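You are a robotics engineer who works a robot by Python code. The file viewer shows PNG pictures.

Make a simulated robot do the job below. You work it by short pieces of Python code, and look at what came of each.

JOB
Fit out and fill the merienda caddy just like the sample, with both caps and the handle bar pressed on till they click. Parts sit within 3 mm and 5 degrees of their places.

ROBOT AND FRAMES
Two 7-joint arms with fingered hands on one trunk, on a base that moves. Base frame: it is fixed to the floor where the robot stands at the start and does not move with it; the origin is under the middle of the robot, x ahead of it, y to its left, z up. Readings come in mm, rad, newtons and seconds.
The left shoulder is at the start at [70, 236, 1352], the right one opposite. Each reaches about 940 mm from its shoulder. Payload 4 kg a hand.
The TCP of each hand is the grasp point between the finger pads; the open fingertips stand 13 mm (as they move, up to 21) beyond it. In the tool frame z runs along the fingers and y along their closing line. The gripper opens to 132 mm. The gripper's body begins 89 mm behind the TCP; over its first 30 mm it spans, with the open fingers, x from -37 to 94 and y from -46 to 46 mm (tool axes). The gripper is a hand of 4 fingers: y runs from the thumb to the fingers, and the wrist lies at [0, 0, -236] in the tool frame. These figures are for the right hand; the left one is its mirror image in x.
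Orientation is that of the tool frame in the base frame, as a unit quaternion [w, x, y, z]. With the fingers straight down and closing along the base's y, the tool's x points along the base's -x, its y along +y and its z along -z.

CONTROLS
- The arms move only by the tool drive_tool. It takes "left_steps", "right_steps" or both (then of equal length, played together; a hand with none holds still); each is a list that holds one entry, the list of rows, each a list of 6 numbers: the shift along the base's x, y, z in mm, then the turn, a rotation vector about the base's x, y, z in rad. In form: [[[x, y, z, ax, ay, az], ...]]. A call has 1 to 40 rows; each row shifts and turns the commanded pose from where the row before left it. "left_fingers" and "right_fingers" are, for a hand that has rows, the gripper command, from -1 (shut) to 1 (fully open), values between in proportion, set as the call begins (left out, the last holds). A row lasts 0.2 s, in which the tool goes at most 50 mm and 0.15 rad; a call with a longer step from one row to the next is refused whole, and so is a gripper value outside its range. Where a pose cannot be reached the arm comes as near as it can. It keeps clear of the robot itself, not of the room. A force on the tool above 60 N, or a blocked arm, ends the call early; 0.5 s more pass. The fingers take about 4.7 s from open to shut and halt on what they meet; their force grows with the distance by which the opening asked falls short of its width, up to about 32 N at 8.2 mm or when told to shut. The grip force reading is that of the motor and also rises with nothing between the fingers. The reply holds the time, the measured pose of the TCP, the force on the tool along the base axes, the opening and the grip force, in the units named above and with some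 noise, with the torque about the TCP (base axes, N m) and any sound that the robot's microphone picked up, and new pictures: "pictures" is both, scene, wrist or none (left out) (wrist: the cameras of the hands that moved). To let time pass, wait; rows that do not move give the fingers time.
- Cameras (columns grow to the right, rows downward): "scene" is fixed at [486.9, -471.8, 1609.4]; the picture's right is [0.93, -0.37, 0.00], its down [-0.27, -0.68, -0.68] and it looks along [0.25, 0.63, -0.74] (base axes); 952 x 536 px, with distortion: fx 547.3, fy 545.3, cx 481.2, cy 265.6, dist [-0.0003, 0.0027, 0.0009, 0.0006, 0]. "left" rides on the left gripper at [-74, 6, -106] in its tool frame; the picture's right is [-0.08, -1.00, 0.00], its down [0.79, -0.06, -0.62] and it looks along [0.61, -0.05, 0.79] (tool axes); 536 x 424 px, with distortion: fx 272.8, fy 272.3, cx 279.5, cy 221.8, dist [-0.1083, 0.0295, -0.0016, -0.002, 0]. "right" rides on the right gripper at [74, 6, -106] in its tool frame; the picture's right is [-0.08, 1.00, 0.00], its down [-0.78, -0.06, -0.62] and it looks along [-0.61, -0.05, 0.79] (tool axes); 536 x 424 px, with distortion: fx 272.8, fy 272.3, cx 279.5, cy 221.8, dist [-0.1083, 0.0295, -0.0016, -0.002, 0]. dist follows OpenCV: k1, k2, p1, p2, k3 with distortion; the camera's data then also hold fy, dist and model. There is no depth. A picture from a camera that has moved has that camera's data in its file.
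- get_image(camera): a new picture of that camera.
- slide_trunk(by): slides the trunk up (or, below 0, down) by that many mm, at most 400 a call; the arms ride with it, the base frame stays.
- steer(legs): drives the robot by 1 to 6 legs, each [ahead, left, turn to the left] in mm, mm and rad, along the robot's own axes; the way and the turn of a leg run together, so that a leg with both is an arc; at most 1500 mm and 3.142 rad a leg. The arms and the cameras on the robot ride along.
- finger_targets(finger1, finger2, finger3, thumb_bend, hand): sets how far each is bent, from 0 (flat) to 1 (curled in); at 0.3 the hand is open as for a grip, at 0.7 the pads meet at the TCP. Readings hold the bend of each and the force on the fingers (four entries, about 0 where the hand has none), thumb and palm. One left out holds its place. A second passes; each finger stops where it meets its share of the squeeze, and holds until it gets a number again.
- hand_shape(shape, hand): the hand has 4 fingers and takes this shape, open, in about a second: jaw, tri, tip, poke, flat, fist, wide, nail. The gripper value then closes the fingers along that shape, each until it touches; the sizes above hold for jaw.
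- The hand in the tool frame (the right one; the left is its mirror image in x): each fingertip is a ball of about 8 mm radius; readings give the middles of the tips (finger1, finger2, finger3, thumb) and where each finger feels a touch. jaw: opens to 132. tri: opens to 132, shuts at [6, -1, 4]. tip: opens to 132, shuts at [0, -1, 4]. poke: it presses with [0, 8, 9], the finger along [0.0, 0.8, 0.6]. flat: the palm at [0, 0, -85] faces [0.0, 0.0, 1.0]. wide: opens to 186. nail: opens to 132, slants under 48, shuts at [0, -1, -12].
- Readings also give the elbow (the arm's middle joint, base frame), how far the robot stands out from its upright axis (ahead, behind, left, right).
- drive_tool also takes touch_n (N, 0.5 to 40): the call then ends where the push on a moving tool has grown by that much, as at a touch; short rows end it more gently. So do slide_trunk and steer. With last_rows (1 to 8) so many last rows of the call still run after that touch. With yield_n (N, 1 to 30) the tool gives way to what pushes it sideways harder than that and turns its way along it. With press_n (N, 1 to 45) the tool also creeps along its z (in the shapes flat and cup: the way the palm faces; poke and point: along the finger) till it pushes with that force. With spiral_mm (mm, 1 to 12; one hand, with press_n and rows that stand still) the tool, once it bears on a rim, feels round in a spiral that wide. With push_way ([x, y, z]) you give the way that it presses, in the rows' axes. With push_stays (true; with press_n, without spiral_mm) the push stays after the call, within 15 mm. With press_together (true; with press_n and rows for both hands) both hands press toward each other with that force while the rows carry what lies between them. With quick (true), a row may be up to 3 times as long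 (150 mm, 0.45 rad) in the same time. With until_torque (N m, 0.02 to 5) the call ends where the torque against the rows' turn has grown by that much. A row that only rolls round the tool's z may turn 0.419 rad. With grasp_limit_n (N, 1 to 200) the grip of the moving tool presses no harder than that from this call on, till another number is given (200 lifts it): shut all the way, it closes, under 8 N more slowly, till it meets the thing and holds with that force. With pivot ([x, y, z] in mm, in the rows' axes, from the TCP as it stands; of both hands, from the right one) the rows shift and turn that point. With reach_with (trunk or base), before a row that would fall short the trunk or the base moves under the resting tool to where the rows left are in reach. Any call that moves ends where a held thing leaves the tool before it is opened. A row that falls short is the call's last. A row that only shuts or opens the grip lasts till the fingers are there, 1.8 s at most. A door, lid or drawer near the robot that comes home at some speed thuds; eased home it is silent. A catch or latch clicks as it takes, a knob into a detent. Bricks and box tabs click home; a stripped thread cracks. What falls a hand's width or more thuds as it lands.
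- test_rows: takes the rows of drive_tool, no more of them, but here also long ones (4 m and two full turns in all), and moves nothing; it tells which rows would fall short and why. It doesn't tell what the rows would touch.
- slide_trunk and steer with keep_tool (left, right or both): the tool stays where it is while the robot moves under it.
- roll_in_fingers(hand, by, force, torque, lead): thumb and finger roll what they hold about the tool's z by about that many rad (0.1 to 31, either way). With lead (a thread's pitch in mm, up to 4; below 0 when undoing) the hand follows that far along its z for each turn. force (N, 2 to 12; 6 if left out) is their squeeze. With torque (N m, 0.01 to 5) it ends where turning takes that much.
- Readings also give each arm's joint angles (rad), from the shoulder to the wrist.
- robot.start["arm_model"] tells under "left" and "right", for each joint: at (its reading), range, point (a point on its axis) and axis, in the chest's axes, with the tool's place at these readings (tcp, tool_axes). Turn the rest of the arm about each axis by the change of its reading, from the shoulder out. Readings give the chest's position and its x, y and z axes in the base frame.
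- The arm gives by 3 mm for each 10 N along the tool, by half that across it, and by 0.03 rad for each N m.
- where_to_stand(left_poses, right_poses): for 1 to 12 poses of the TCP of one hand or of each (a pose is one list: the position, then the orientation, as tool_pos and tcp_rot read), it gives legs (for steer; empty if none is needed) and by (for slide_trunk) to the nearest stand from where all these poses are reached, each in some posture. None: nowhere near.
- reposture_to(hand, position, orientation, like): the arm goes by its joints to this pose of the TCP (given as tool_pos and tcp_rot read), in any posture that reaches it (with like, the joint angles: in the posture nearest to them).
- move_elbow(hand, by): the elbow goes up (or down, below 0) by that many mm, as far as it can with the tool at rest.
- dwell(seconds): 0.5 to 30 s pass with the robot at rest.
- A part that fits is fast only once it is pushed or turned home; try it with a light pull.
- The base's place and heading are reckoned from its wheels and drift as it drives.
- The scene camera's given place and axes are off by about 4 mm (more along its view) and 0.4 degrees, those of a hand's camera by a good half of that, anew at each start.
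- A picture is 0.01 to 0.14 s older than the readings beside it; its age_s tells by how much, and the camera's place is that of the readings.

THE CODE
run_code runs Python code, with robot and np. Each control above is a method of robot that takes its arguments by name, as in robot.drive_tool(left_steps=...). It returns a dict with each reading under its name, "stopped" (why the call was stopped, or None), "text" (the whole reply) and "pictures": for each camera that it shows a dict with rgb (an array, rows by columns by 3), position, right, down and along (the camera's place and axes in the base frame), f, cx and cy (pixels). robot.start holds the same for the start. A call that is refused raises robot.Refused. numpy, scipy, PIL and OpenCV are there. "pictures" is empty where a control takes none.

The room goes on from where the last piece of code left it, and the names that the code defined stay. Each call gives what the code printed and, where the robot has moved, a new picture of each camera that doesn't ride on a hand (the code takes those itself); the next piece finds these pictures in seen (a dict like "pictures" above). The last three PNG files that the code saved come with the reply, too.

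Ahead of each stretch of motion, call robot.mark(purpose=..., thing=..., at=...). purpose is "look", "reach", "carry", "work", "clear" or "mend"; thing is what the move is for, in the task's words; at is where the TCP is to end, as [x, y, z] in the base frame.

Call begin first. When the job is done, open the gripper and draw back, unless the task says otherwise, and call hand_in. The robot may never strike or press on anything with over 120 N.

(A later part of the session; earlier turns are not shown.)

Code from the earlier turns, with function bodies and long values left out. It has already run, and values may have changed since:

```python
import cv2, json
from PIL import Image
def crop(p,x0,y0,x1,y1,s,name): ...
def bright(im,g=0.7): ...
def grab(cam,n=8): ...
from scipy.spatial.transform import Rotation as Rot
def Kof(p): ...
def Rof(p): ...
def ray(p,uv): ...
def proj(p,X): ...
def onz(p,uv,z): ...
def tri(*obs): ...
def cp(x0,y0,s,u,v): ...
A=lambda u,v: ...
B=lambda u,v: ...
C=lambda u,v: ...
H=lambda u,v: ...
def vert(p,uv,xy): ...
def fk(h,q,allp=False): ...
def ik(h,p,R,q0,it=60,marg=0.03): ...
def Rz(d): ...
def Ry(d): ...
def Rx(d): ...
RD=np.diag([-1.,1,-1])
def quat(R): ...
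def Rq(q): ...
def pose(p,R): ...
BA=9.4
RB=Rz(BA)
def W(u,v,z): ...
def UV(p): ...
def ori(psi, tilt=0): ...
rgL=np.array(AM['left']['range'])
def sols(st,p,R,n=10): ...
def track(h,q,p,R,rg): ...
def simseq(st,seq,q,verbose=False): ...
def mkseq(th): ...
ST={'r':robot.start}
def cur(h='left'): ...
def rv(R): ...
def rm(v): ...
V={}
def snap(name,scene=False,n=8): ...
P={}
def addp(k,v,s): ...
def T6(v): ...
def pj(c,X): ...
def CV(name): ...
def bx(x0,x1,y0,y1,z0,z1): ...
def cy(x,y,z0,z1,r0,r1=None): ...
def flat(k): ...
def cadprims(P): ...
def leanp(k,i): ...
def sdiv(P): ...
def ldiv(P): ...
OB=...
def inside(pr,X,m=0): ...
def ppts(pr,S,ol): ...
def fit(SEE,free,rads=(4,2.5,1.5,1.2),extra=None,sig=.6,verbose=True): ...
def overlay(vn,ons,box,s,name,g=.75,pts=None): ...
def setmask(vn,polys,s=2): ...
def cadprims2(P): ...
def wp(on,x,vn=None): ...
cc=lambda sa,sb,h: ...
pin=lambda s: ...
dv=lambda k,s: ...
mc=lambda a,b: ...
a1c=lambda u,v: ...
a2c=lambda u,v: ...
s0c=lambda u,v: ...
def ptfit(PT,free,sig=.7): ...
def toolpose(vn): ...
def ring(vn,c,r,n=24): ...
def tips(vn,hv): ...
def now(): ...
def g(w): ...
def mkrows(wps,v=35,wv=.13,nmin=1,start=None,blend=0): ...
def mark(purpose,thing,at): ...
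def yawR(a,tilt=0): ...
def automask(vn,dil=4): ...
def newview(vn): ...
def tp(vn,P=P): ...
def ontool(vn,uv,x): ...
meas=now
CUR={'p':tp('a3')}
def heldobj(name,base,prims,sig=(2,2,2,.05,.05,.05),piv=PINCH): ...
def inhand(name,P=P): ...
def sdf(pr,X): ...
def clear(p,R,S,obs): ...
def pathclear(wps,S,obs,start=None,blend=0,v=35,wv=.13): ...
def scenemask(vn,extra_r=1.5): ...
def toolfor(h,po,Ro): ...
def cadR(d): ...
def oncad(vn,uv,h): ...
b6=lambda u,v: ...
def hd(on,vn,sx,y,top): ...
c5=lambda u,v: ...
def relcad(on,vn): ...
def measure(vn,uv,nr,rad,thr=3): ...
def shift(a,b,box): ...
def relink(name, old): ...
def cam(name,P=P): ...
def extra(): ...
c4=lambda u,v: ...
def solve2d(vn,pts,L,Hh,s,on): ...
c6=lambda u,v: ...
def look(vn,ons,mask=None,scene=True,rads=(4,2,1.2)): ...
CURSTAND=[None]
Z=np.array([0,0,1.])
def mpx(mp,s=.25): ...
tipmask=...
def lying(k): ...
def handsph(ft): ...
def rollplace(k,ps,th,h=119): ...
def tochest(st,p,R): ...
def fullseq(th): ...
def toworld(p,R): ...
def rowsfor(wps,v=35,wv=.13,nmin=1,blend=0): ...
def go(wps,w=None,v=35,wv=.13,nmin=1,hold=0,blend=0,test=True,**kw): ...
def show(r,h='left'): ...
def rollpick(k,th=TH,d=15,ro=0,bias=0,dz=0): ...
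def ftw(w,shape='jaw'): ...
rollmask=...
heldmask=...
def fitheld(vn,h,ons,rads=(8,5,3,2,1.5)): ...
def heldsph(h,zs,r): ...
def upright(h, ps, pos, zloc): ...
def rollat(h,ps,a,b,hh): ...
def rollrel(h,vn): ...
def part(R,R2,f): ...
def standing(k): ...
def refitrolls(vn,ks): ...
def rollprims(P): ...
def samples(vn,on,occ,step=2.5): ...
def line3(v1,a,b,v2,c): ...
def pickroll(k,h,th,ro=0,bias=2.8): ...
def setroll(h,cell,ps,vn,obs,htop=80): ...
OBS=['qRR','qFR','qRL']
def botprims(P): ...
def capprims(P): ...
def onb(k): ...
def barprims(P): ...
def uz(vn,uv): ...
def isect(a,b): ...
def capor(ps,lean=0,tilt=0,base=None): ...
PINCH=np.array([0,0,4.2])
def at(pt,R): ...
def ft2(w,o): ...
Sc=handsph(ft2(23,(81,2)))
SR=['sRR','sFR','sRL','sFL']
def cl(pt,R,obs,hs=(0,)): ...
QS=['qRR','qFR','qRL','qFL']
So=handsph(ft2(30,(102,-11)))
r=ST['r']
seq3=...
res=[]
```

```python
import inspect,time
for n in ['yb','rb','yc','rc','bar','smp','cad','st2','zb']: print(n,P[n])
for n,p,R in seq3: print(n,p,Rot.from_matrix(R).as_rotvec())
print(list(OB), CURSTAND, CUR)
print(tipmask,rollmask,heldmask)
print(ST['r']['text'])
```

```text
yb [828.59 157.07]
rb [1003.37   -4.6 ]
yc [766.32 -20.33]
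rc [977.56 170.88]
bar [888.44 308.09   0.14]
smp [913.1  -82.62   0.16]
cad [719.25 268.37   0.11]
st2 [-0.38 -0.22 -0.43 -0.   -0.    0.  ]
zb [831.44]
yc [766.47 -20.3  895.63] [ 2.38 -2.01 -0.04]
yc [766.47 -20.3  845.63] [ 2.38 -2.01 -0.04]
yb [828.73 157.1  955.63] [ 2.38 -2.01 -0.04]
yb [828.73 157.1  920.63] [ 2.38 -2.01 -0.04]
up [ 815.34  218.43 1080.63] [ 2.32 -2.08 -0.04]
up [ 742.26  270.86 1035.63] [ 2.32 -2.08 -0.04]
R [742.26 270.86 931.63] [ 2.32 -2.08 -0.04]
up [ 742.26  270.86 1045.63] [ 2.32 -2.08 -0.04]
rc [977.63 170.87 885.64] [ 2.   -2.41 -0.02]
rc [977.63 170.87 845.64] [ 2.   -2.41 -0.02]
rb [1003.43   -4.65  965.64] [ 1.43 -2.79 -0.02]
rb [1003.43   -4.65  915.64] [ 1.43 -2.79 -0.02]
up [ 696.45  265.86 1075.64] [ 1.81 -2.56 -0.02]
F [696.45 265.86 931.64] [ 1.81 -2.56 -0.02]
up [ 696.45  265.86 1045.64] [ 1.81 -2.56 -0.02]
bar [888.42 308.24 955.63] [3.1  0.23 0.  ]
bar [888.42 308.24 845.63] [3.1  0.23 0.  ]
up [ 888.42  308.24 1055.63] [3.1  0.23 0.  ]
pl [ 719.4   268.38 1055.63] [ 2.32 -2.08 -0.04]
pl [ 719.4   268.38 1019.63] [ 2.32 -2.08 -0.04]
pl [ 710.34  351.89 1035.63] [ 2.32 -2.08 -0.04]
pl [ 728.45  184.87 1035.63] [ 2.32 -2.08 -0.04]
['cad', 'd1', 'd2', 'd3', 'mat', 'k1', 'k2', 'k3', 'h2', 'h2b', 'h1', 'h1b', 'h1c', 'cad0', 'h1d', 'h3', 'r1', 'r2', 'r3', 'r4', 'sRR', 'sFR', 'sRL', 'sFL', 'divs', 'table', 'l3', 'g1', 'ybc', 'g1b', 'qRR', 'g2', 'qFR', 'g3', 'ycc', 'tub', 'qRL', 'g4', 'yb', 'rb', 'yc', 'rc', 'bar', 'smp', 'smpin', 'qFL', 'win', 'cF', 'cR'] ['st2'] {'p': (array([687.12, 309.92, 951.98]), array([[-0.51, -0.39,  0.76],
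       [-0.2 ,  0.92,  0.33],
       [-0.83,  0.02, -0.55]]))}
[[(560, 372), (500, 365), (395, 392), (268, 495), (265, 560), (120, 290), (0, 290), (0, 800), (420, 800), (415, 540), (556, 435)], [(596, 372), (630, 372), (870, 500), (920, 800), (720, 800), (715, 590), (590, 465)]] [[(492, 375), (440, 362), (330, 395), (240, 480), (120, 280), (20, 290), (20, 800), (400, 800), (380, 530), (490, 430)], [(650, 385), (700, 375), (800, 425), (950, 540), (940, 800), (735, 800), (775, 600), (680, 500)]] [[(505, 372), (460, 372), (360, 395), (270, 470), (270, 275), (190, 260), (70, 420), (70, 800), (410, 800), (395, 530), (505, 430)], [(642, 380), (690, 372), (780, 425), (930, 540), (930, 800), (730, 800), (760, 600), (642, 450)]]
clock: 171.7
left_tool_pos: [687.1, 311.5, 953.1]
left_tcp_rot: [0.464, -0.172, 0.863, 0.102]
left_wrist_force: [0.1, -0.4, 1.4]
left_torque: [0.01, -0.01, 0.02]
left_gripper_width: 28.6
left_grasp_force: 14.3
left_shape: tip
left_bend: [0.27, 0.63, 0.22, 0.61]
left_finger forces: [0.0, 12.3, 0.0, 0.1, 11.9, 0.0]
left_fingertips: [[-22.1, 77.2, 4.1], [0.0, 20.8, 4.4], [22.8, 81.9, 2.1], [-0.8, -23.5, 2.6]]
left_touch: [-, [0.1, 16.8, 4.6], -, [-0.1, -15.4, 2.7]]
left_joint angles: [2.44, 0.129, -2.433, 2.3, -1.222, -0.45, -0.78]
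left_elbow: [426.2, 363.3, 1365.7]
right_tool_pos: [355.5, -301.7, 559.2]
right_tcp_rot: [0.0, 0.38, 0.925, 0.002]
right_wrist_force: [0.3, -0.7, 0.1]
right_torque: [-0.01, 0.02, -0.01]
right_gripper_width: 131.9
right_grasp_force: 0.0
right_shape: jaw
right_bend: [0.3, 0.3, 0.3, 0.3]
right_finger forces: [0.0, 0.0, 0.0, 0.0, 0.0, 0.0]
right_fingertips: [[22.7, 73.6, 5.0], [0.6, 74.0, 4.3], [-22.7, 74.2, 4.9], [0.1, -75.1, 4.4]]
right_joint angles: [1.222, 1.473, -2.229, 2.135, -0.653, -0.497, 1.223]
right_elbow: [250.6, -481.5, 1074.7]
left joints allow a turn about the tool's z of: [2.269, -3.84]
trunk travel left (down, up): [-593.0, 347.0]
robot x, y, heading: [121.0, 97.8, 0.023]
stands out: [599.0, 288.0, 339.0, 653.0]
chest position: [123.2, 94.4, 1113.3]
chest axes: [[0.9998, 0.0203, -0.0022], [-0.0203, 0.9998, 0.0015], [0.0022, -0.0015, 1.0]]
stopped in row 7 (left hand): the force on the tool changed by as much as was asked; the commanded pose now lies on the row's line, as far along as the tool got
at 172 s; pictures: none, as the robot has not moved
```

```python
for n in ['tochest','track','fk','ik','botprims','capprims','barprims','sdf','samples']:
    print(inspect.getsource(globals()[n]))
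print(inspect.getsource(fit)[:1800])
print(rgL)
for o in ['ybc','ycc','cF','cR','yb','yc','bar','win','tub','smpin']: print(o,OB[o][0](P,None)[0],OB[o][1](P))
print([k for k in V])
```

```text
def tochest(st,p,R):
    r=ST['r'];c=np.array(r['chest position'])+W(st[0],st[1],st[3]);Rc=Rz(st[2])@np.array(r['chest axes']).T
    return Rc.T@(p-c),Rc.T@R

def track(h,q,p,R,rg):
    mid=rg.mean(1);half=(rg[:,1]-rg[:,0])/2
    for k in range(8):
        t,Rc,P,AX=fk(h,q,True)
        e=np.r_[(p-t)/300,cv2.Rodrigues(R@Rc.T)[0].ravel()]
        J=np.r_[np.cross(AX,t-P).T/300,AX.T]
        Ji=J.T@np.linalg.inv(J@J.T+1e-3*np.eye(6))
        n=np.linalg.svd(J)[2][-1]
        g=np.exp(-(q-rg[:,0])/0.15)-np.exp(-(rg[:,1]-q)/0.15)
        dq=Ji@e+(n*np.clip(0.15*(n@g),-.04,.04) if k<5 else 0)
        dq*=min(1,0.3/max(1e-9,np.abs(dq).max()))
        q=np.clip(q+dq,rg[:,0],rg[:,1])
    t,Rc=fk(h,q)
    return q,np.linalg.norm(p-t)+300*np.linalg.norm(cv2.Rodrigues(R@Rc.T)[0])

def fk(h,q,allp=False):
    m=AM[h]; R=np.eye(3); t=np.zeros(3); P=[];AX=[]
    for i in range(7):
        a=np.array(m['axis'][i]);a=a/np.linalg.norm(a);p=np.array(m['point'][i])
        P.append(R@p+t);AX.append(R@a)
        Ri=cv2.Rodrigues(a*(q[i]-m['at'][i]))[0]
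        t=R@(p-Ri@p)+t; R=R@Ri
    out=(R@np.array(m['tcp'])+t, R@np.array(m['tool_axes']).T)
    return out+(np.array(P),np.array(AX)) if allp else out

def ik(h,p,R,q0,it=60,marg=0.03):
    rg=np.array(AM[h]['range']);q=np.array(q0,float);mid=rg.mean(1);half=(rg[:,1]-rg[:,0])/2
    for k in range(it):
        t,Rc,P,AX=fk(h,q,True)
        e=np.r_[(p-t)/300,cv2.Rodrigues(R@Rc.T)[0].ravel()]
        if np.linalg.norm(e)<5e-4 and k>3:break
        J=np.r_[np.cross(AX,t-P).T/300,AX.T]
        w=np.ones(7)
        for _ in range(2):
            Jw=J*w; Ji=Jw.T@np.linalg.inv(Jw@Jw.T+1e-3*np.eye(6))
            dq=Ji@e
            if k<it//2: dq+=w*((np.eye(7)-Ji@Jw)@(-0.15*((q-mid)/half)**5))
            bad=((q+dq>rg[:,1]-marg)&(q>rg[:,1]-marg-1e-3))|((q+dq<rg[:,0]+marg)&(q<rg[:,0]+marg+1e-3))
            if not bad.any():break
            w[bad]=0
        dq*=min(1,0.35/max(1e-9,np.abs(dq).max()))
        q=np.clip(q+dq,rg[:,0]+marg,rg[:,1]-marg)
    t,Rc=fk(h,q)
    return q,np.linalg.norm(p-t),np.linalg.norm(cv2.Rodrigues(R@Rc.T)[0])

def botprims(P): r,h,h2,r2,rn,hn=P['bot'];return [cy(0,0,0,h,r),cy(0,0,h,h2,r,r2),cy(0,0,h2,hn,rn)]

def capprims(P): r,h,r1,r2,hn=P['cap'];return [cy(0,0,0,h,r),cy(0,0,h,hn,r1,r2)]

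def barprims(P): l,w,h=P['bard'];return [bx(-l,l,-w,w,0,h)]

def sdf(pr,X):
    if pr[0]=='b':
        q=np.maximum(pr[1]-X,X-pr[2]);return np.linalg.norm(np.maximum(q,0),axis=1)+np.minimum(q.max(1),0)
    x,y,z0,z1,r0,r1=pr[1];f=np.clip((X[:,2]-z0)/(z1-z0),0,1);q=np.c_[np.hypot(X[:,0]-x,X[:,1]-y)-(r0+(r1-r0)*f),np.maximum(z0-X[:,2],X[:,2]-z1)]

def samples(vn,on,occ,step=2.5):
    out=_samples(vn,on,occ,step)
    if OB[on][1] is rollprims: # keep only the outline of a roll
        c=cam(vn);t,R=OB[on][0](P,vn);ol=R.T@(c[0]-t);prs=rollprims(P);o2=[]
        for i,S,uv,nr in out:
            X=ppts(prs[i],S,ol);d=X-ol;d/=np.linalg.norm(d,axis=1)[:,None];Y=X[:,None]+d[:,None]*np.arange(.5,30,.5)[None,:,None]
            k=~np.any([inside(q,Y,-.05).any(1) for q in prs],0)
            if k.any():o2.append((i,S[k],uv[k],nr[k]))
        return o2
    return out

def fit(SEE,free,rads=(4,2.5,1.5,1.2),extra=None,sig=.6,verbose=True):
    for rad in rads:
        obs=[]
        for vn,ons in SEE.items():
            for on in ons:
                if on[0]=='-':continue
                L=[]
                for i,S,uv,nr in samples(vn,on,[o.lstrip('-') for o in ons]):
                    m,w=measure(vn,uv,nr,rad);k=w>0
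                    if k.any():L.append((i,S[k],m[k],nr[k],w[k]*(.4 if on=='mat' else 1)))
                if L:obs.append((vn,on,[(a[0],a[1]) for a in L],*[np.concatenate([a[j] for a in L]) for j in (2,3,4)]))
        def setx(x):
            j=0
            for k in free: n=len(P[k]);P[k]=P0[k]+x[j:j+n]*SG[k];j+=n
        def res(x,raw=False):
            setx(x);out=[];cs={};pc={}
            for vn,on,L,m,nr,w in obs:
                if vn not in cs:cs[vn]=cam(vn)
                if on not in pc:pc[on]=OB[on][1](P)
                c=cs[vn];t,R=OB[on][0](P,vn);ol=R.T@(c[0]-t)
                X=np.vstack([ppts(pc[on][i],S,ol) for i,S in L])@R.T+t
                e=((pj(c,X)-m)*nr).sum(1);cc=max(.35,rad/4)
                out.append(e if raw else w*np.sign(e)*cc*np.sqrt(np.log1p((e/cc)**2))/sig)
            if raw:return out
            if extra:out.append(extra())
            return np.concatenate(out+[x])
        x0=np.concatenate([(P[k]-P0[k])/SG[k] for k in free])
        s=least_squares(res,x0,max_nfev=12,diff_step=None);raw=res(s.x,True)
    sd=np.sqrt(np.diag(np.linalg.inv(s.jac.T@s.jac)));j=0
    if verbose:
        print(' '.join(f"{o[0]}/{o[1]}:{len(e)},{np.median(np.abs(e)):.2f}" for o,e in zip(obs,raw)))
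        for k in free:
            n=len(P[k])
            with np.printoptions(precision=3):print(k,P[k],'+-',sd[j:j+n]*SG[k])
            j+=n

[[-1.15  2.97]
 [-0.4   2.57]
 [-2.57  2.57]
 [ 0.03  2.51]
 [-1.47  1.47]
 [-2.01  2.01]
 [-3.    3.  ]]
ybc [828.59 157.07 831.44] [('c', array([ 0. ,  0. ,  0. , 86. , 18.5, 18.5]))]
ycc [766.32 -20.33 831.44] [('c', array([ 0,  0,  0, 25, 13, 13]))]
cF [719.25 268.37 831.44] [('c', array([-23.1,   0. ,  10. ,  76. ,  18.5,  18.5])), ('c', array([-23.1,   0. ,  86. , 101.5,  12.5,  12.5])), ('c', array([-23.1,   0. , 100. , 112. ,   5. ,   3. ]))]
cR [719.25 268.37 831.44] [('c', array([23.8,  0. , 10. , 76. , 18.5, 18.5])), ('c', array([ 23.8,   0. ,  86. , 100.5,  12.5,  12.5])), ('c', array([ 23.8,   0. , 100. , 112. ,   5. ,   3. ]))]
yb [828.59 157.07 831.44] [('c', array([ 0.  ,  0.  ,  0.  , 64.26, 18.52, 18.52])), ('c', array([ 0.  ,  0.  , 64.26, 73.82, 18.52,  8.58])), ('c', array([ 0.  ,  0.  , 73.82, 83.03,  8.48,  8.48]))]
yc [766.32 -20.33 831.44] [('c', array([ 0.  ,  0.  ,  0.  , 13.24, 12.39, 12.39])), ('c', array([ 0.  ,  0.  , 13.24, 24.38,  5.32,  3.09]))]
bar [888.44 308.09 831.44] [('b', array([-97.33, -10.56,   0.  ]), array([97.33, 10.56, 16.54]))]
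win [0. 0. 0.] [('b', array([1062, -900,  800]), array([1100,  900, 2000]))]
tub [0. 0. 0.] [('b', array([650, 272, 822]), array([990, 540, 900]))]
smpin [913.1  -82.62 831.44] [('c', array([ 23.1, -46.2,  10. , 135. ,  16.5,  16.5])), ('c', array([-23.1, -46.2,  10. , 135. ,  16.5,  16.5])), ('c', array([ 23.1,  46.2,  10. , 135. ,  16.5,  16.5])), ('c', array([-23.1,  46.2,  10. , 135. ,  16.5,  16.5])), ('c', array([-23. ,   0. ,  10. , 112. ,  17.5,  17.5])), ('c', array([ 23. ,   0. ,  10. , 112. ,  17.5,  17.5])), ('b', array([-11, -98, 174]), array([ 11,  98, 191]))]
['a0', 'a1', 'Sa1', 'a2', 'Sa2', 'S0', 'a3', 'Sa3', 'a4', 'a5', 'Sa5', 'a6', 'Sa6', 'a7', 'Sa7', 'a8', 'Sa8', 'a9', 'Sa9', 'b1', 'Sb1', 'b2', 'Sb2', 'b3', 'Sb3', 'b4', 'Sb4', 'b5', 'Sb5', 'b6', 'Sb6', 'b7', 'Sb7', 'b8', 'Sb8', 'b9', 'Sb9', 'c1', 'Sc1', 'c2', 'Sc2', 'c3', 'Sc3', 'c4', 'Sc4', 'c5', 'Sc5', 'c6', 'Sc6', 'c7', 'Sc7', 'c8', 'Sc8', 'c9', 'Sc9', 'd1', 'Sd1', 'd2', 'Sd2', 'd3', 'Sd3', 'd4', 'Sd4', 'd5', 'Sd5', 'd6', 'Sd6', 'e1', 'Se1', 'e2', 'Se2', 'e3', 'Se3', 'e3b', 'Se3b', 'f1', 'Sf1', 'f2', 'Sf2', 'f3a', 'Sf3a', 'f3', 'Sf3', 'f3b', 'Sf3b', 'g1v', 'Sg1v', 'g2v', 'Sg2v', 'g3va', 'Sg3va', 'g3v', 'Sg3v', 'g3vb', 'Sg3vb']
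at 172 s; pictures: none, as the robot has not moved
```

```python
s=grab('scene',6);Image.fromarray(cv2.resize(bright(s['rgb'],.75)[60:400,330:830],None,fx=3,fy=3,interpolation=cv2.INTER_CUBIC)).save('a.png')
Image.fromarray(bright(s['rgb'],.75)).save('c.png')
s=grab('left',4);Image.fromarray(cv2.resize(bright(s['rgb'],.75),None,fx=2,fy=2,interpolation=cv2.INTER_CUBIC)).save('b.png')
```

```text
at 172 s; pictures: a.png, c.png, b.png
```

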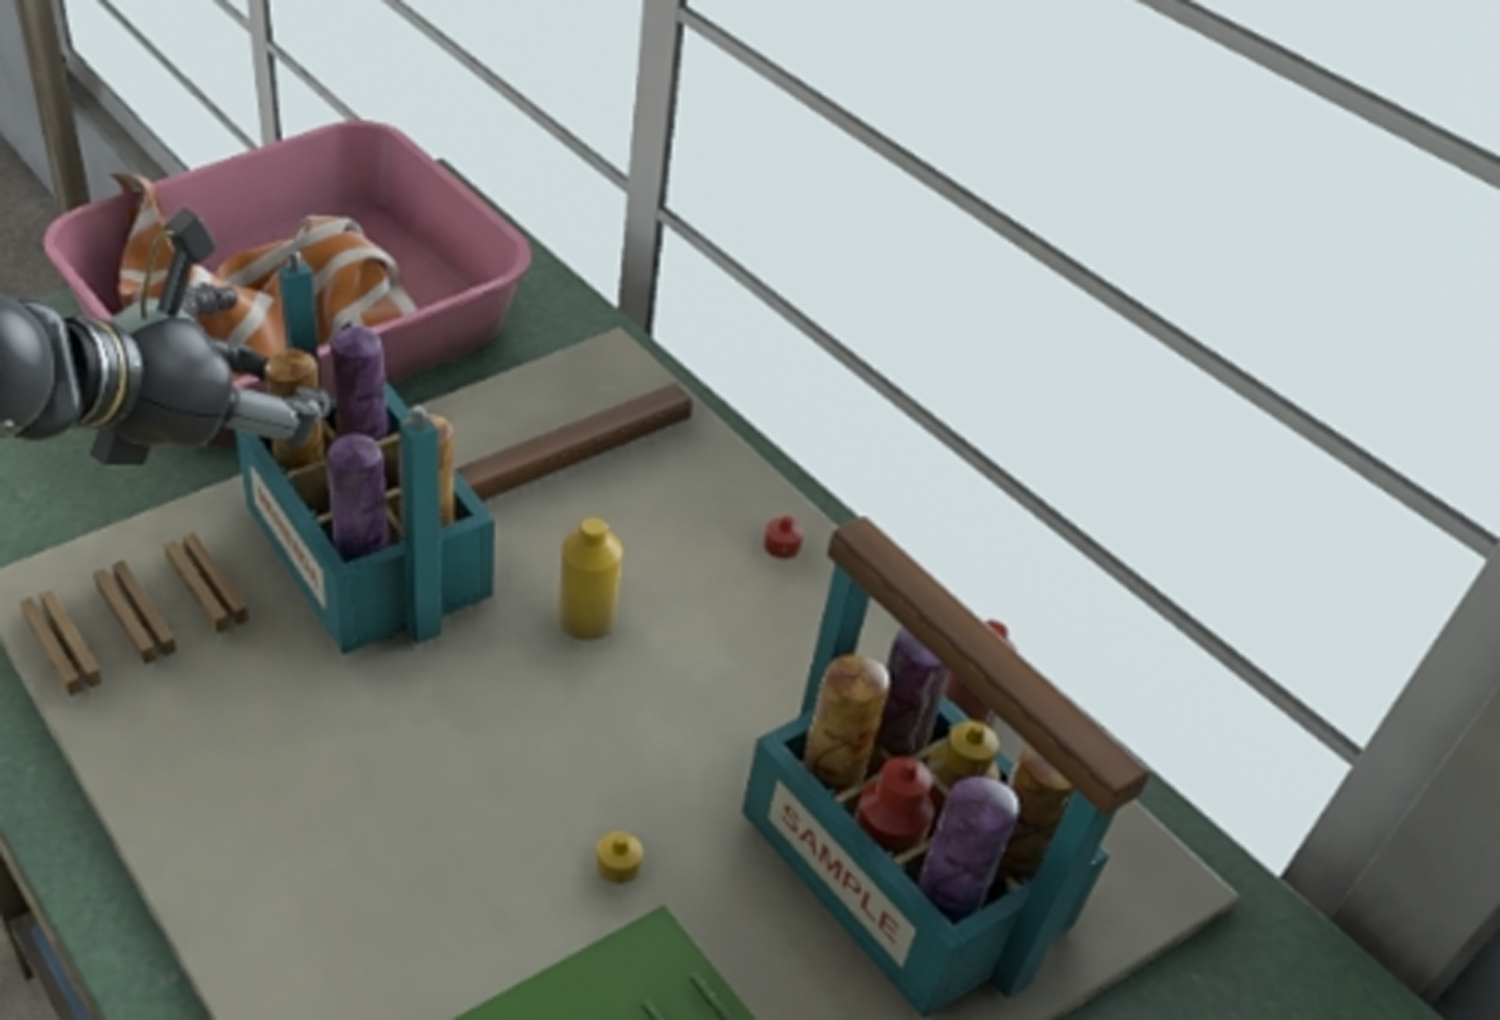

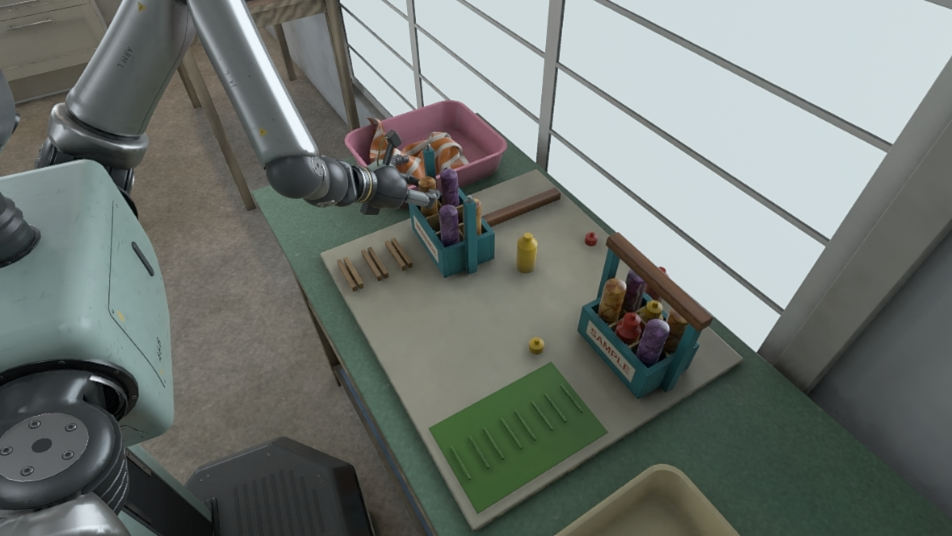

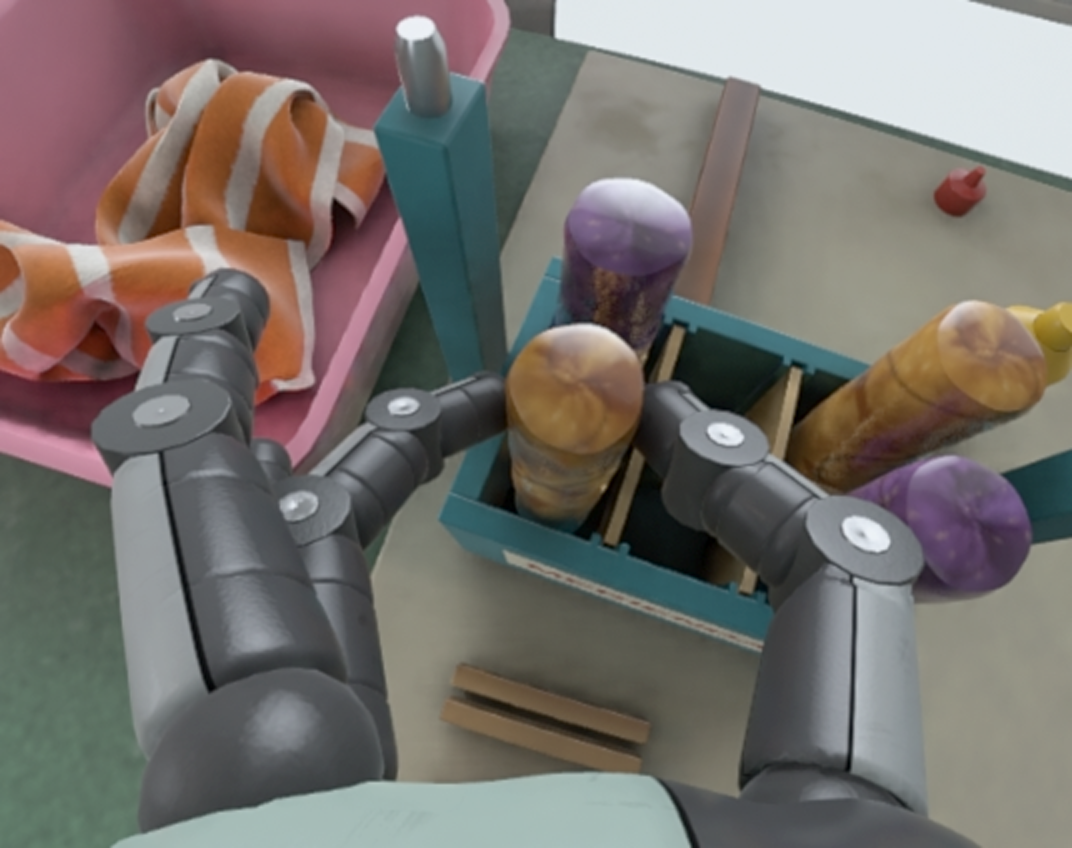

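```python
qn=np.array(ST['r']['left_joint angles'])
print(fk('left',qn,True)[2].round())
print(ST['r']['chest position'])
def bestm(st,p,R,seeds):
    pc,Rc=tochest(st,p,R);best=(-9,None)
    for q0 in seeds:
        q,e,er=ik('left',pc,Rc,q0,it=30,marg=0.0)
        for _ in range(4):q,e=track('left',q,pc,Rc,rgL)
        m=np.min(np.minimum(q-rgL[:,0],rgL[:,1]-q))-e/100
        if m>best[0]:best=(m,q)
    return best
key=[seq3[i] for i in (1,3,5,6,9,11,13,16,19)]
seeds=[np.array(x) for x in ([2,.5,-2.2,1.2,-.5,.8,0],[1.8,.3,-1.6,1.0,-1.0,1.2,0],[2,.5,-2.2,1.2,.5,-.8,0])]
t0=time.time()
for st in [(20,-85,-51,120),(20,-85,-35,120),(20,-85,-35,200),(20,-85,-20,120)]:
    print(st)
    for n,p,R in key:
        m,q=bestm(st,p,R,seeds);print('  ',n,round(m,2),q)
print(time.time()-t0)
```

```text
[[ 66. 161.   1.]
 [ 65. 234.   1.]
 [132. 247.  80.]
 [307. 258. 251.]
 [349.  89.  30.]
 [382. 130. -29.]
 [425. 147. -59.]]
[123.2, 94.4, 1113.3]
(20, -85, -51, 120)
   yc 0.23 [ 1.87  1.3  -2.19  1.87 -1.24  0.02  0.  ]
   yb 0.13 [ 0.52  1.81 -0.76  1.76 -1.33  0.19 -0.47]
   up 0.19 [ 0.66  2.37 -0.99  2.04 -1.18  0.5  -0.64]
   R 0.37 [ 0.78  2.2  -1.25  2.03 -1.08  0.26 -0.63]
   rc 0.23 [ 1.72  1.26 -2.2   0.86 -1.23  0.36 -1.24]
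   rb 0.15 [ 1.74  0.78 -2.39  0.53 -1.31  0.66 -1.54]
   F 0.29 [ 0.94  2.28 -1.34  2.21 -1.14  0.17 -1.03]
   bar 0.34 [ 0.96  1.78 -1.43  1.3  -1.13  0.26  0.61]
   pl 0.18 [ 0.74  2.38 -1.05  2.13 -1.18  0.44 -0.61]
(20, -85, -35, 120)
   yc 0.35 [ 1.81  0.8  -2.19  1.67 -1.11  0.16  0.02]
   yb 0.13 [ 2.1   1.17 -2.31  1.6  -1.33  0.23 -0.44]
   up 0.33 [ 0.12  2.21 -0.35  1.98 -1.13  0.53 -0.51]
   R 0.28 [ 0.09  1.92 -0.4   1.96 -1.19  0.25 -0.53]
   rc 0.23 [ 1.57  0.67 -2.34  0.47 -1.18  0.67 -1.23]
   rb -2.69 [ 1.7   0.3  -2.57  0.38 -0.74  1.25 -1.01]
   F 0.2 [ 0.45  1.89 -0.67  2.14 -1.27  0.15 -0.9 ]
   bar 0.25 [ 1.79  1.31 -2.17  1.18 -1.21  0.23  0.63]
   pl 0.33 [ 0.19  2.18 -0.42  2.07 -1.13  0.47 -0.46]
(20, -85, -35, 200)
   yc 0.43 [ 1.59  0.77 -2.13  1.54 -1.03  0.07 -0.04]
   yb 0.27 [ 1.82  1.17 -2.19  1.54 -1.2   0.14 -0.45]
   up 0.33 [ 0.08  2.01 -0.39  1.97 -1.14  0.32 -0.51]
   R 0.08 [ 1.74  1.62 -1.96  1.85 -1.39 -0.04 -0.65]
   rc 0.07 [ 1.37  0.58 -2.5   0.33 -0.88  0.86 -1.02]
   rb -2.71 [ 1.49  0.3  -2.57  0.22 -0.41  1.27 -0.73]
   F 0.1 [ 1.55  1.71 -1.79  2.05 -1.37 -0.09 -0.99]
   bar 0.46 [ 1.51  1.23 -2.11  1.08 -1.    0.28  0.66]
   pl 0.28 [ 0.21  1.95 -0.49  2.05 -1.18  0.24 -0.48]
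(20, -85, -20, 120)
   yc 0.38 [ 1.77  0.37 -2.19  1.39 -1.06  0.31 -0.04]
   yb 0.27 [ 1.94  0.7  -2.26  1.38 -1.2   0.39 -0.43]
   up 0.03 [ 2.47  1.03 -2.46  1.77 -1.44  0.42 -0.57]
   R 0.14 [ 2.14  1.12 -2.32  1.78 -1.32  0.22 -0.54]
   rc -2.66 [ 1.53  0.24 -2.57  0.26 -0.48  1.25 -0.56]
   rb -3.56 [ 1.55  0.   -2.57  0.03 -0.02  1.51 -0.36]
   F 0.11 [ 2.21  1.21 -2.33  1.98 -1.36  0.15 -0.88]
   bar 0.32 [ 1.69  0.82 -2.19  0.94 -1.14  0.4   0.66]
   pl 0.03 [ 2.47  1.09 -2.45  1.88 -1.44  0.37 -0.5 ]
0.9492630958557129
at 172 s; pictures: none, as the robot has not moved
```

```python
s=grab('right',4);Image.fromarray(cv2.resize(bright(s['rgb'],.6),None,fx=2,fy=2,interpolation=cv2.INTER_CUBIC)).save('a.png')
print(s['position'],s['right'],s['down'],s['along'])
print({k:robot.start[k] for k in ['right_tool_pos','right_elbow','stands out','left_tool_pos','left_elbow']})
s=grab('scene',6);Image.fromarray(cv2.resize(bright(s['rgb'],.5)[300:536,100:520],None,fx=3,fy=3,interpolation=cv2.INTER_CUBIC)).save('b.png')
def q4(R): x=Rot.from_matrix(R).as_quat();return [float(x[3]),*map(float,x[:3])]
for grp in [(1,3,5,6),(9,11),(9,11,13),(16,19),(1,3,6,9,11,13,16,19)]:
    print(grp,robot.where_to_stand(left_poses=[[*map(float,seq3[i][1]),*q4(seq3[i][2])] for i in grp])['text'])
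```

```text
[ 308.6 -246.1  666.2] [0.76 0.65 0.  ] [ 0.52 -0.6   0.61] [ 0.4  -0.46 -0.79]
{'right_tool_pos': [408.5, -42.8, 1121.2], 'right_elbow': [386.0, -328.5, 1460.5], 'stands out': [589.0, 288.0, 573.0, 389.0], 'left_tool_pos': [489.2, 368.6, 1138.7], 'left_elbow': [229.5, 487.0, 1535.5]}
(1, 3, 5, 6) legs: [[0.0, 0.0, -0.524]]
by: 0.0
(9, 11) legs: [[0.0, 0.0, -1.047]]
by: 0.0
(9, 11, 13) legs: [[0.0, 0.0, -1.047]]
by: 0.0
(16, 19) legs: [[0.0, 0.0, -0.524]]
by: 0.0
(1, 3, 6, 9, 11, 13, 16, 19) legs: [[0.0, 0.0, -1.047]]
by: 0.0
at 172 s; pictures: scene, a.png, b.png
```

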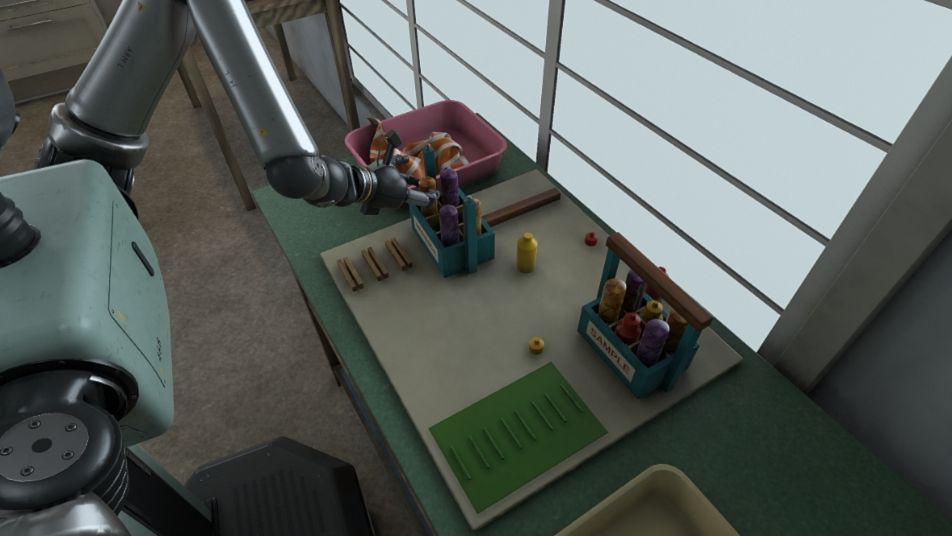

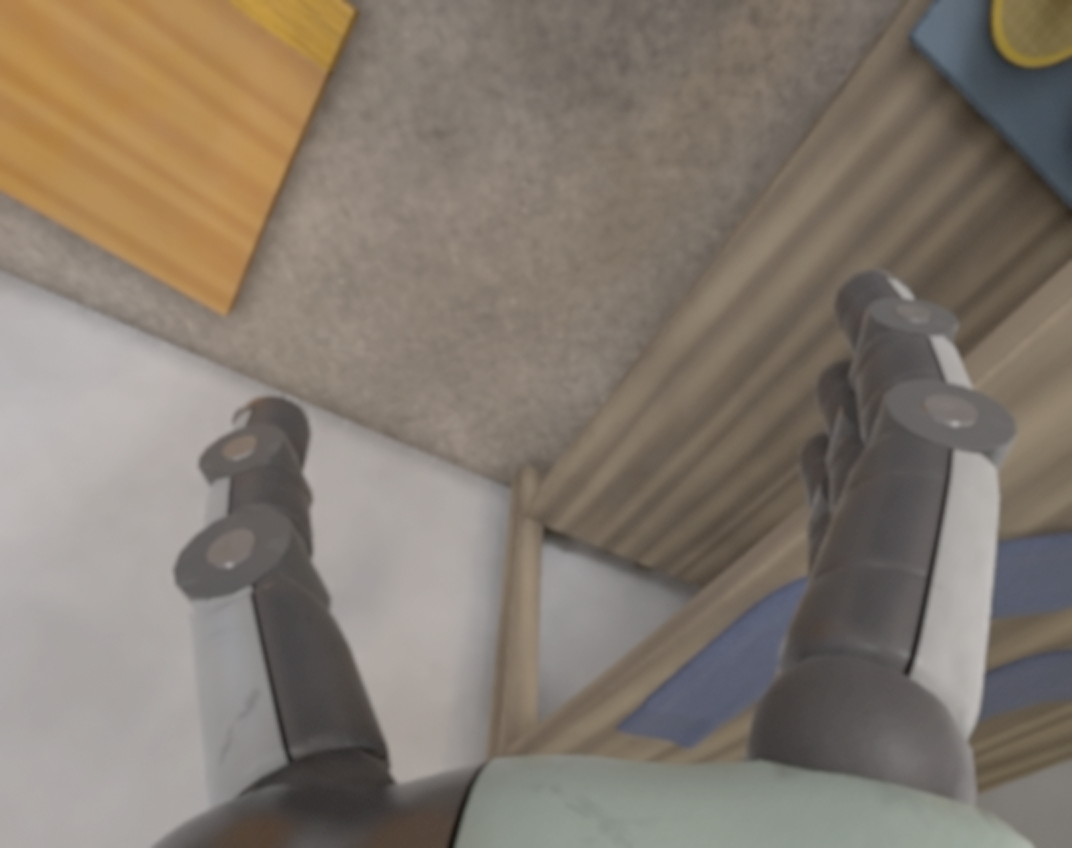

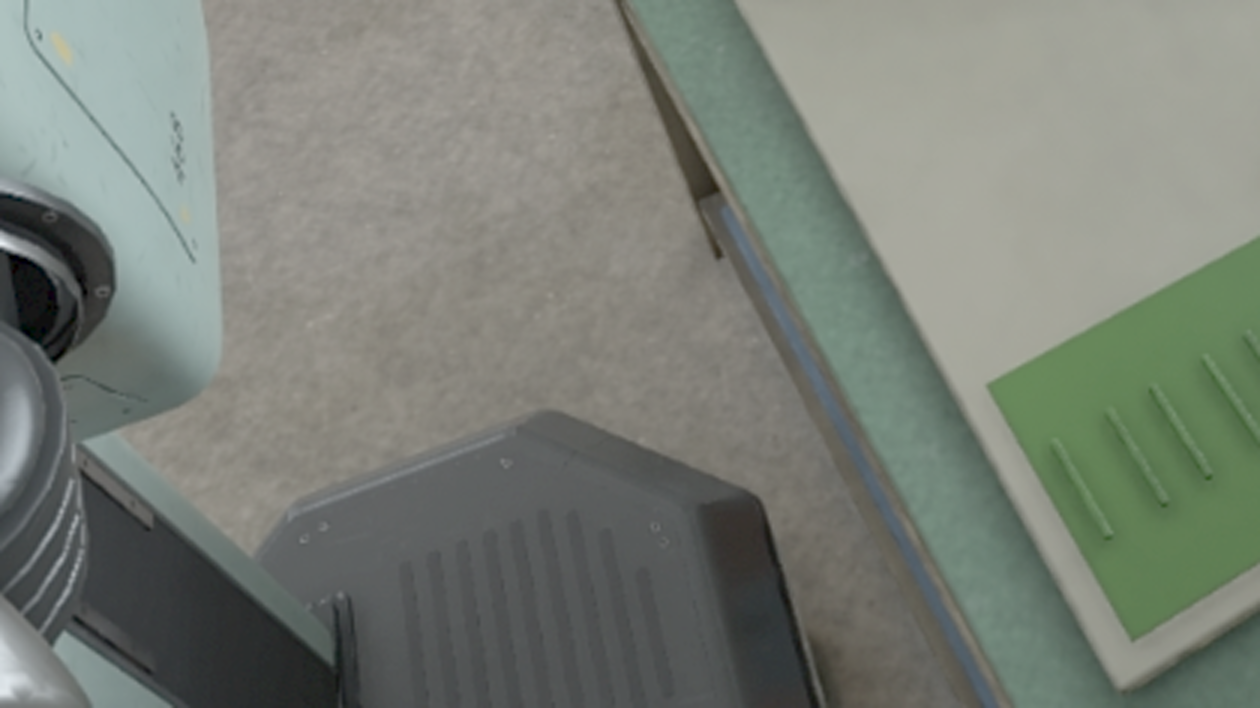

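```python
s=grab('right',1)
def rray(px):
    K=np.array([[272.8,0,279.5],[0,272.3,221.8],[0,0,1]]);x=cv2.undistortPoints(np.array([[px]],float)/2,K,np.array([-0.1083,0.0295,-0.0016,-0.002,0])).ravel()
    return np.array(s['right'])*x[0]+np.array(s['down'])*x[1]+np.array(s['along'])
for px,z in [((0,272),0),((510,488),0),((228,313),0),((355,12),0),((228,313),200),((355,12),200),((525,470),0),((545,490),150),((900,5),150)]:
    d=rray(px);o=np.array(s['position']);print(px,z,UV(o+d*(z-o[2])/d[2]))
from itertools import product
Y=[seq3[i] for i in (1,3,5,6)];Rd=[seq3[i] for i in (9,11)];Fb=[seq3[i] for i in (13,14,16,19)]
for nm,G,sts in [('Y',Y,product((0,20),(0,-40,-80),(-25,-35),(60,130))),('R',Rd,product((0,20),(0,-40,-80),(-50,-56,-62),(60,130))),('F',Fb,product((0,20),(0,-40,-80),(-50,-56,-62),(60,130)))]:
    for st in sts: print(nm,st,np.array([bestm(st,p,R,seeds[:2])[0] for n,p,R in G]))
```

```text
(0, 272) 0 [-249.48 -874.42    0.  ]
(510, 488) 0 [ 515.33 -854.21    0.  ]
(228, 313) 0 [  39.58 -775.1     0.  ]
(355, 12) 0 [  77.44 -373.16    0.  ]
(228, 313) 200 [ 107.03 -630.43  200.  ]
(355, 12) 200 [ 133.53 -349.15  200.  ]
(525, 470) 0 [ 517.28 -807.07    0.  ]
(545, 490) 150 [ 498.78 -707.53  150.  ]
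(900, 5) 150 [ 476.5  -124.72  150.  ]
Y (0, 0, -25, 60) [0.34 0.22 0.02 0.12]
Y (0, 0, -25, 130) [0.37 0.28 0.08 0.19]
Y (0, 0, -35, 60) [ 0.33  0.15 -1.77 -0.4 ]
Y (0, 0, -35, 130) [ 0.38  0.23 -0.91  0.03]
Y (0, -40, -25, 60) [ 0.33  0.2  -0.09  0.06]
Y (0, -40, -25, 130) [0.38 0.27 0.03 0.15]
Y (0, -40, -35, 60) [ 0.32  0.11 -2.7  -1.55]
Y (0, -40, -35, 130) [ 0.38  0.2  -2.2  -0.35]
Y (0, -80, -25, 60) [ 0.34  0.18 -0.84  0.  ]
Y (0, -80, -25, 130) [ 0.37  0.25 -0.13  0.1 ]
Y (0, -80, -35, 60) [ 0.3   0.07 -3.03 -2.78]
Y (0, -80, -35, 130) [ 0.36  0.16 -3.11 -0.98]
Y (20, 0, -25, 60) [0.34 0.23 0.02 0.11]
Y (20, 0, -25, 130) [0.38 0.29 0.08 0.19]
Y (20, 0, -35, 60) [ 0.34  0.15 -1.94 -0.58]
Y (20, 0, -35, 130) [ 0.38  0.22 -1.14  0.01]
Y (20, -40, -25, 60) [ 0.34  0.21 -0.17  0.05]
Y (20, -40, -25, 130) [0.37 0.27 0.02 0.14]
Y (20, -40, -35, 60) [ 0.33  0.11 -2.59 -1.93]
Y (20, -40, -35, 130) [ 0.38  0.19 -2.62 -0.58]
Y (20, -80, -25, 60) [ 0.35  0.18 -1.   -0.07]
Y (20, -80, -25, 130) [ 0.38  0.25 -0.21  0.08]
Y (20, -80, -35, 60) [ 0.3   0.06 -3.02  0.33]
Y (20, -80, -35, 130) [ 0.37  0.15 -4.37  0.24]
R (0, 0, -50, 60) [ 0.15 -3.92]
R (0, 0, -50, 130) [ 0.24 -3.07]
R (0, 0, -56, 60) [ 0.12 -3.47]
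R (0, 0, -56, 130) [ 0.27 -2.35]
R (0, 0, -62, 60) [ 0.06 -2.94]
R (0, 0, -62, 130) [ 0.26 -1.5 ]
R (0, -40, -50, 60) [ 0.14 -3.18]
R (0, -40, -50, 130) [ 0.28 -2.24]
R (0, -40, -56, 60) [ 0.09 -2.44]
R (0, -40, -56, 130) [ 0.26 -1.21]
R (0, -40, -62, 60) [ 0.03 -1.56]
R (0, -40, -62, 130) [ 0.25 -0.07]
R (0, -80, -50, 60) [ 0.12 -2.23]
R (0, -80, -50, 130) [ 0.27 -1.15]
R (0, -80, -56, 60) [ 0.07 -1.1 ]
R (0, -80, -56, 130) [0.26 0.03]
R (0, -80, -62, 60) [-0.09  0.  ]
R (0, -80, -62, 130) [0.18 0.13]
R (20, 0, -50, 60) [ 0.15 -2.97]
R (20, 0, -50, 130) [ 0.28 -2.14]
R (20, 0, -56, 60) [ 0.1  -2.07]
R (20, 0, -56, 130) [ 0.26 -0.97]
R (20, 0, -62, 60) [ 0.02 -0.9 ]
R (20, 0, -62, 130) [0.23 0.07]
R (20, -40, -50, 60) [ 0.13 -1.79]
R (20, -40, -50, 130) [ 0.27 -0.81]
R (20, -40, -56, 60) [ 0.07 -0.34]
R (20, -40, -56, 130) [0.25 0.13]
R (20, -40, -62, 60) [0.26 0.01]
R (20, -40, -62, 130) [0.21 0.14]
R (20, -80, -50, 60) [ 0.1  -0.17]
R (20, -80, -50, 130) [0.26 0.14]
R (20, -80, -56, 60) [0.02 0.03]
R (20, -80, -56, 130) [0.23 0.15]
R (20, -80, -62, 60) [ 0.14 -0.08]
R (20, -80, -62, 130) [0.18 0.12]
F (0, 0, -50, 60) [ 0.07 -9.    0.01 -9.  ]
F (0, 0, -50, 130) [ 0.24 -0.39  0.21  0.02]
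F (0, 0, -56, 60) [ 0.25 -9.    0.2  -9.  ]
F (0, 0, -56, 130) [0.31 0.11 0.34 0.14]
F (0, 0, -62, 60) [ 0.16 -9.    0.34  0.05]
F (0, 0, -62, 130) [0.25 0.11 0.47 0.18]
F (0, -40, -50, 60) [ 0.13 -9.    0.05 -9.  ]
F (0, -40, -50, 130) [0.28 0.08 0.24 0.29]
F (0, -40, -56, 60) [ 0.19 -9.    0.26 -0.  ]
F (0, -40, -56, 130) [0.31 0.13 0.39 0.18]
F (0, -40, -62, 60) [ 0.08 -8.9   0.38  0.04]
F (0, -40, -62, 130) [0.16 0.04 0.51 0.09]
F (0, -80, -50, 60) [ 0.24 -9.    0.13 -9.  ]
F (0, -80, -50, 130) [0.31 0.12 0.29 0.25]
F (0, -80, -56, 60) [ 0.15 -9.    0.31  0.09]
F (0, -80, -56, 130) [0.23 0.1  0.43 0.18]
F (0, -80, -62, 60) [ 0.   -9.    0.4  -0.18]
F (0, -80, -62, 130) [ 0.09 -0.16  0.53  0.04]
F (20, 0, -50, 60) [ 0.08 -9.    0.04 -9.  ]
F (20, 0, -50, 130) [ 0.24 -0.21  0.23  0.05]
F (20, 0, -56, 60) [ 0.23 -9.    0.24 -9.  ]
F (20, 0, -56, 130) [0.26 0.11 0.37 0.14]
F (20, 0, -62, 60) [ 0.13 -9.    0.36  0.  ]
F (20, 0, -62, 130) [0.21 0.08 0.5  0.12]
F (20, -40, -50, 60) [ 0.25 -9.    0.13 -9.  ]
F (20, -40, -50, 130) [0.28 0.09 0.28 0.11]
F (20, -40, -56, 60) [ 0.18 -9.    0.3  -9.  ]
F (20, -40, -56, 130) [0.28 0.13 0.43 0.17]
F (20, -40, -62, 60) [ 0.03 -9.    0.39  0.01]
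F (20, -40, -62, 130) [ 0.13 -0.    0.52  0.06]
F (20, -80, -50, 60) [ 0.21 -9.    0.2  -9.  ]
F (20, -80, -50, 130) [0.31 0.12 0.33 0.15]
F (20, -80, -56, 60) [ 0.11 -9.    0.34  0.06]
F (20, -80, -56, 130) [0.19 0.06 0.47 0.14]
F (20, -80, -62, 60) [-0.23 -9.    0.41 -0.37]
F (20, -80, -62, 130) [ 0.05 -0.44  0.54 -0.  ]
at 172 s; pictures: none, as the robot has not moved
```

```python
p,R=CUR['p']
allq=QS
print(QS)
for w,o in ((42,(102,-11)),(42,(81,2))):
    print(pathclear([(p+150*Z,R)],handsph(ft2(w,o)),['cad','divs','tub']+QS))
for st in [(0,0,-18,130),(0,0,-22,130),(0,0,-18,170),(0,0,-22,170),(0,0,-26,170),(0,0,-22,210),(15,0,-18,170)]:
    print(st,simseq(st,seq3[:8],qn))
simseq((0,0,-22,170),seq3[:8],qn,True)
for st in [(0,0,-22,170),(20,0,-22,170),(20,-40,-22,170),(20,-80,-22,170),(20,-80,-15,170)]:
    print(st,simseq(st,seq3[4:8]+seq3[12:],np.array([1.9,.8,-2.2,1.5,-1.2,.3,-.4]))[4:])
```

```text
['qRR', 'qFR', 'qRL', 'qFL']
(4.0, 'f2', 'qFL', 0, 0)
(4.0, 'f2', 'qFL', 0, 0)
(0, 0, -18, 130) [0.18 0.34 0.27 0.29 0.13 0.16 0.21 0.14]
(0, 0, -22, 130) [0.18 0.36 0.26 0.29 0.11 0.13 0.17 0.1 ]
(0, 0, -18, 170) [0.18 0.34 0.29 0.32 0.16 0.19 0.25 0.16]
(0, 0, -22, 170) [0.17 0.37 0.29 0.32 0.14 0.16 0.21 0.12]
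(0, 0, -26, 170) [0.17 0.38 0.28 0.32 0.11 0.11 0.16 0.07]
(0, 0, -22, 210) [0.17 0.37 0.32 0.36 0.17 0.19 0.26 0.15]
(15, 0, -18, 170) [0.18 0.36 0.3  0.33 0.17 0.19 0.25 0.16]
yc 0.17 0.0 [ 1.69  0.15 -2.18  1.02 -1.11  0.44 -0.12] [412. 261.  25.]
yc 0.37 0.0 [ 1.59  0.12 -2.2   0.93 -1.06  0.41 -0.14] [414. 250. -11.]
yb 0.29 0.0 [ 1.84  0.51 -2.25  1.15 -1.18  0.47 -0.4 ] [374. 381.  68.]
yb 0.32 0.0 [ 1.77  0.5  -2.24  1.12 -1.13  0.44 -0.4 ] [379. 379.  46.]
up 0.14 0.0 [ 2.15  0.62 -2.35  1.28 -1.33  0.59 -0.55] [325. 417. 146.]
up 0.16 0.0 [ 2.22  0.91 -2.35  1.7  -1.3   0.39 -0.42] [263. 493. 125.]
R 0.21 0.0 [ 1.96  0.93 -2.29  1.66 -1.16  0.23 -0.41] [283. 498.  68.]
up 0.12 0.0 [ 2.22  0.91 -2.31  1.69 -1.34  0.39 -0.43] [261. 495. 124.]
(0, 0, -22, 170) [0.11 0.18 0.11 0.14 0.3  0.11 0.13 0.19 0.05 0.1 ]
(20, 0, -22, 170) [0.11 0.17 0.11 0.14 0.31 0.11 0.14 0.19 0.03 0.1 ]
(20, -40, -22, 170) [ 0.05  0.11  0.05  0.09  0.3   0.1   0.08  0.13 -0.24  0.03]
(20, -80, -22, 170) [-0.13  0.03 -0.1   0.02  0.29  0.08  0.01  0.06 -0.81 -0.2 ]
(20, -80, -15, 170) [0.1  0.16 0.1  0.13 0.3  0.11 0.13 0.18 0.04 0.09]
at 172 s; pictures: none, as the robot has not moved
```

```python
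p,R=CUR['p']
mark('clear','golden roll',p+170*Z)
go([],w=42,hold=2)
print(ST['r']['left_fingertips'])
r=show(robot.slide_trunk(by=170));print(r['chest position'],r['left_tool_pos'])
CUR['p']=toworld(*meas())
look('h0',['cad','mat','-divs']+['-'+q for q in QS],rollmask)
overlay('h0',['cad','mat','yb','rc','bar','rb']+QS,(0,0,536,424),2,'a.png')
```

```text
stop:  | t 173.4 | F [-0.1, 0.4, 0.0] T [-0.02, -0.05, 0.02] | w 42.9 gf 0.0 [0.0, 0.0, 0.0, 0.0, 0.0, 0.0] | q [ 2.44  0.13 -2.43  2.3  -1.22 -0.45 -0.78]
   extra {'left_mean force': [0.06, -0.02, 0.27]}
   meas [687.59 310.03 951.81] err [ 0.48  0.11 -0.17] rot err deg [-0.07 -0.21  0.15]
[[-23.0, 101.7, -11.5], [0.1, 29.3, 5.7], [22.7, 96.8, -6.7], [-0.1, -30.8, 3.0]]
stop:  | t 176.0 | F [-0.4, -0.1, 0.0] T [-0.02, -0.01, 0.02] | w 42.9 gf 0.0 [0.0, 0.0, 0.1, 0.0, 0.0, 0.1] | q [ 2.44  0.13 -2.43  2.3  -1.22 -0.45 -0.78]
[124.6, 92.5, 1283.6] [688.1, 310.3, 1123.0]
h0/cad:289,0.25 h0/mat:90,0.13
vh0 [ 0.483  0.424 -0.618  0.002  0.    -0.   ] +- [0.29  0.327 0.399 0.001 0.001 0.001]
   vision-cmd [ 0.48  0.42 -0.62] [ 0.12  0.02 -0.01]
at 176 s; pictures: scene, a.png
```

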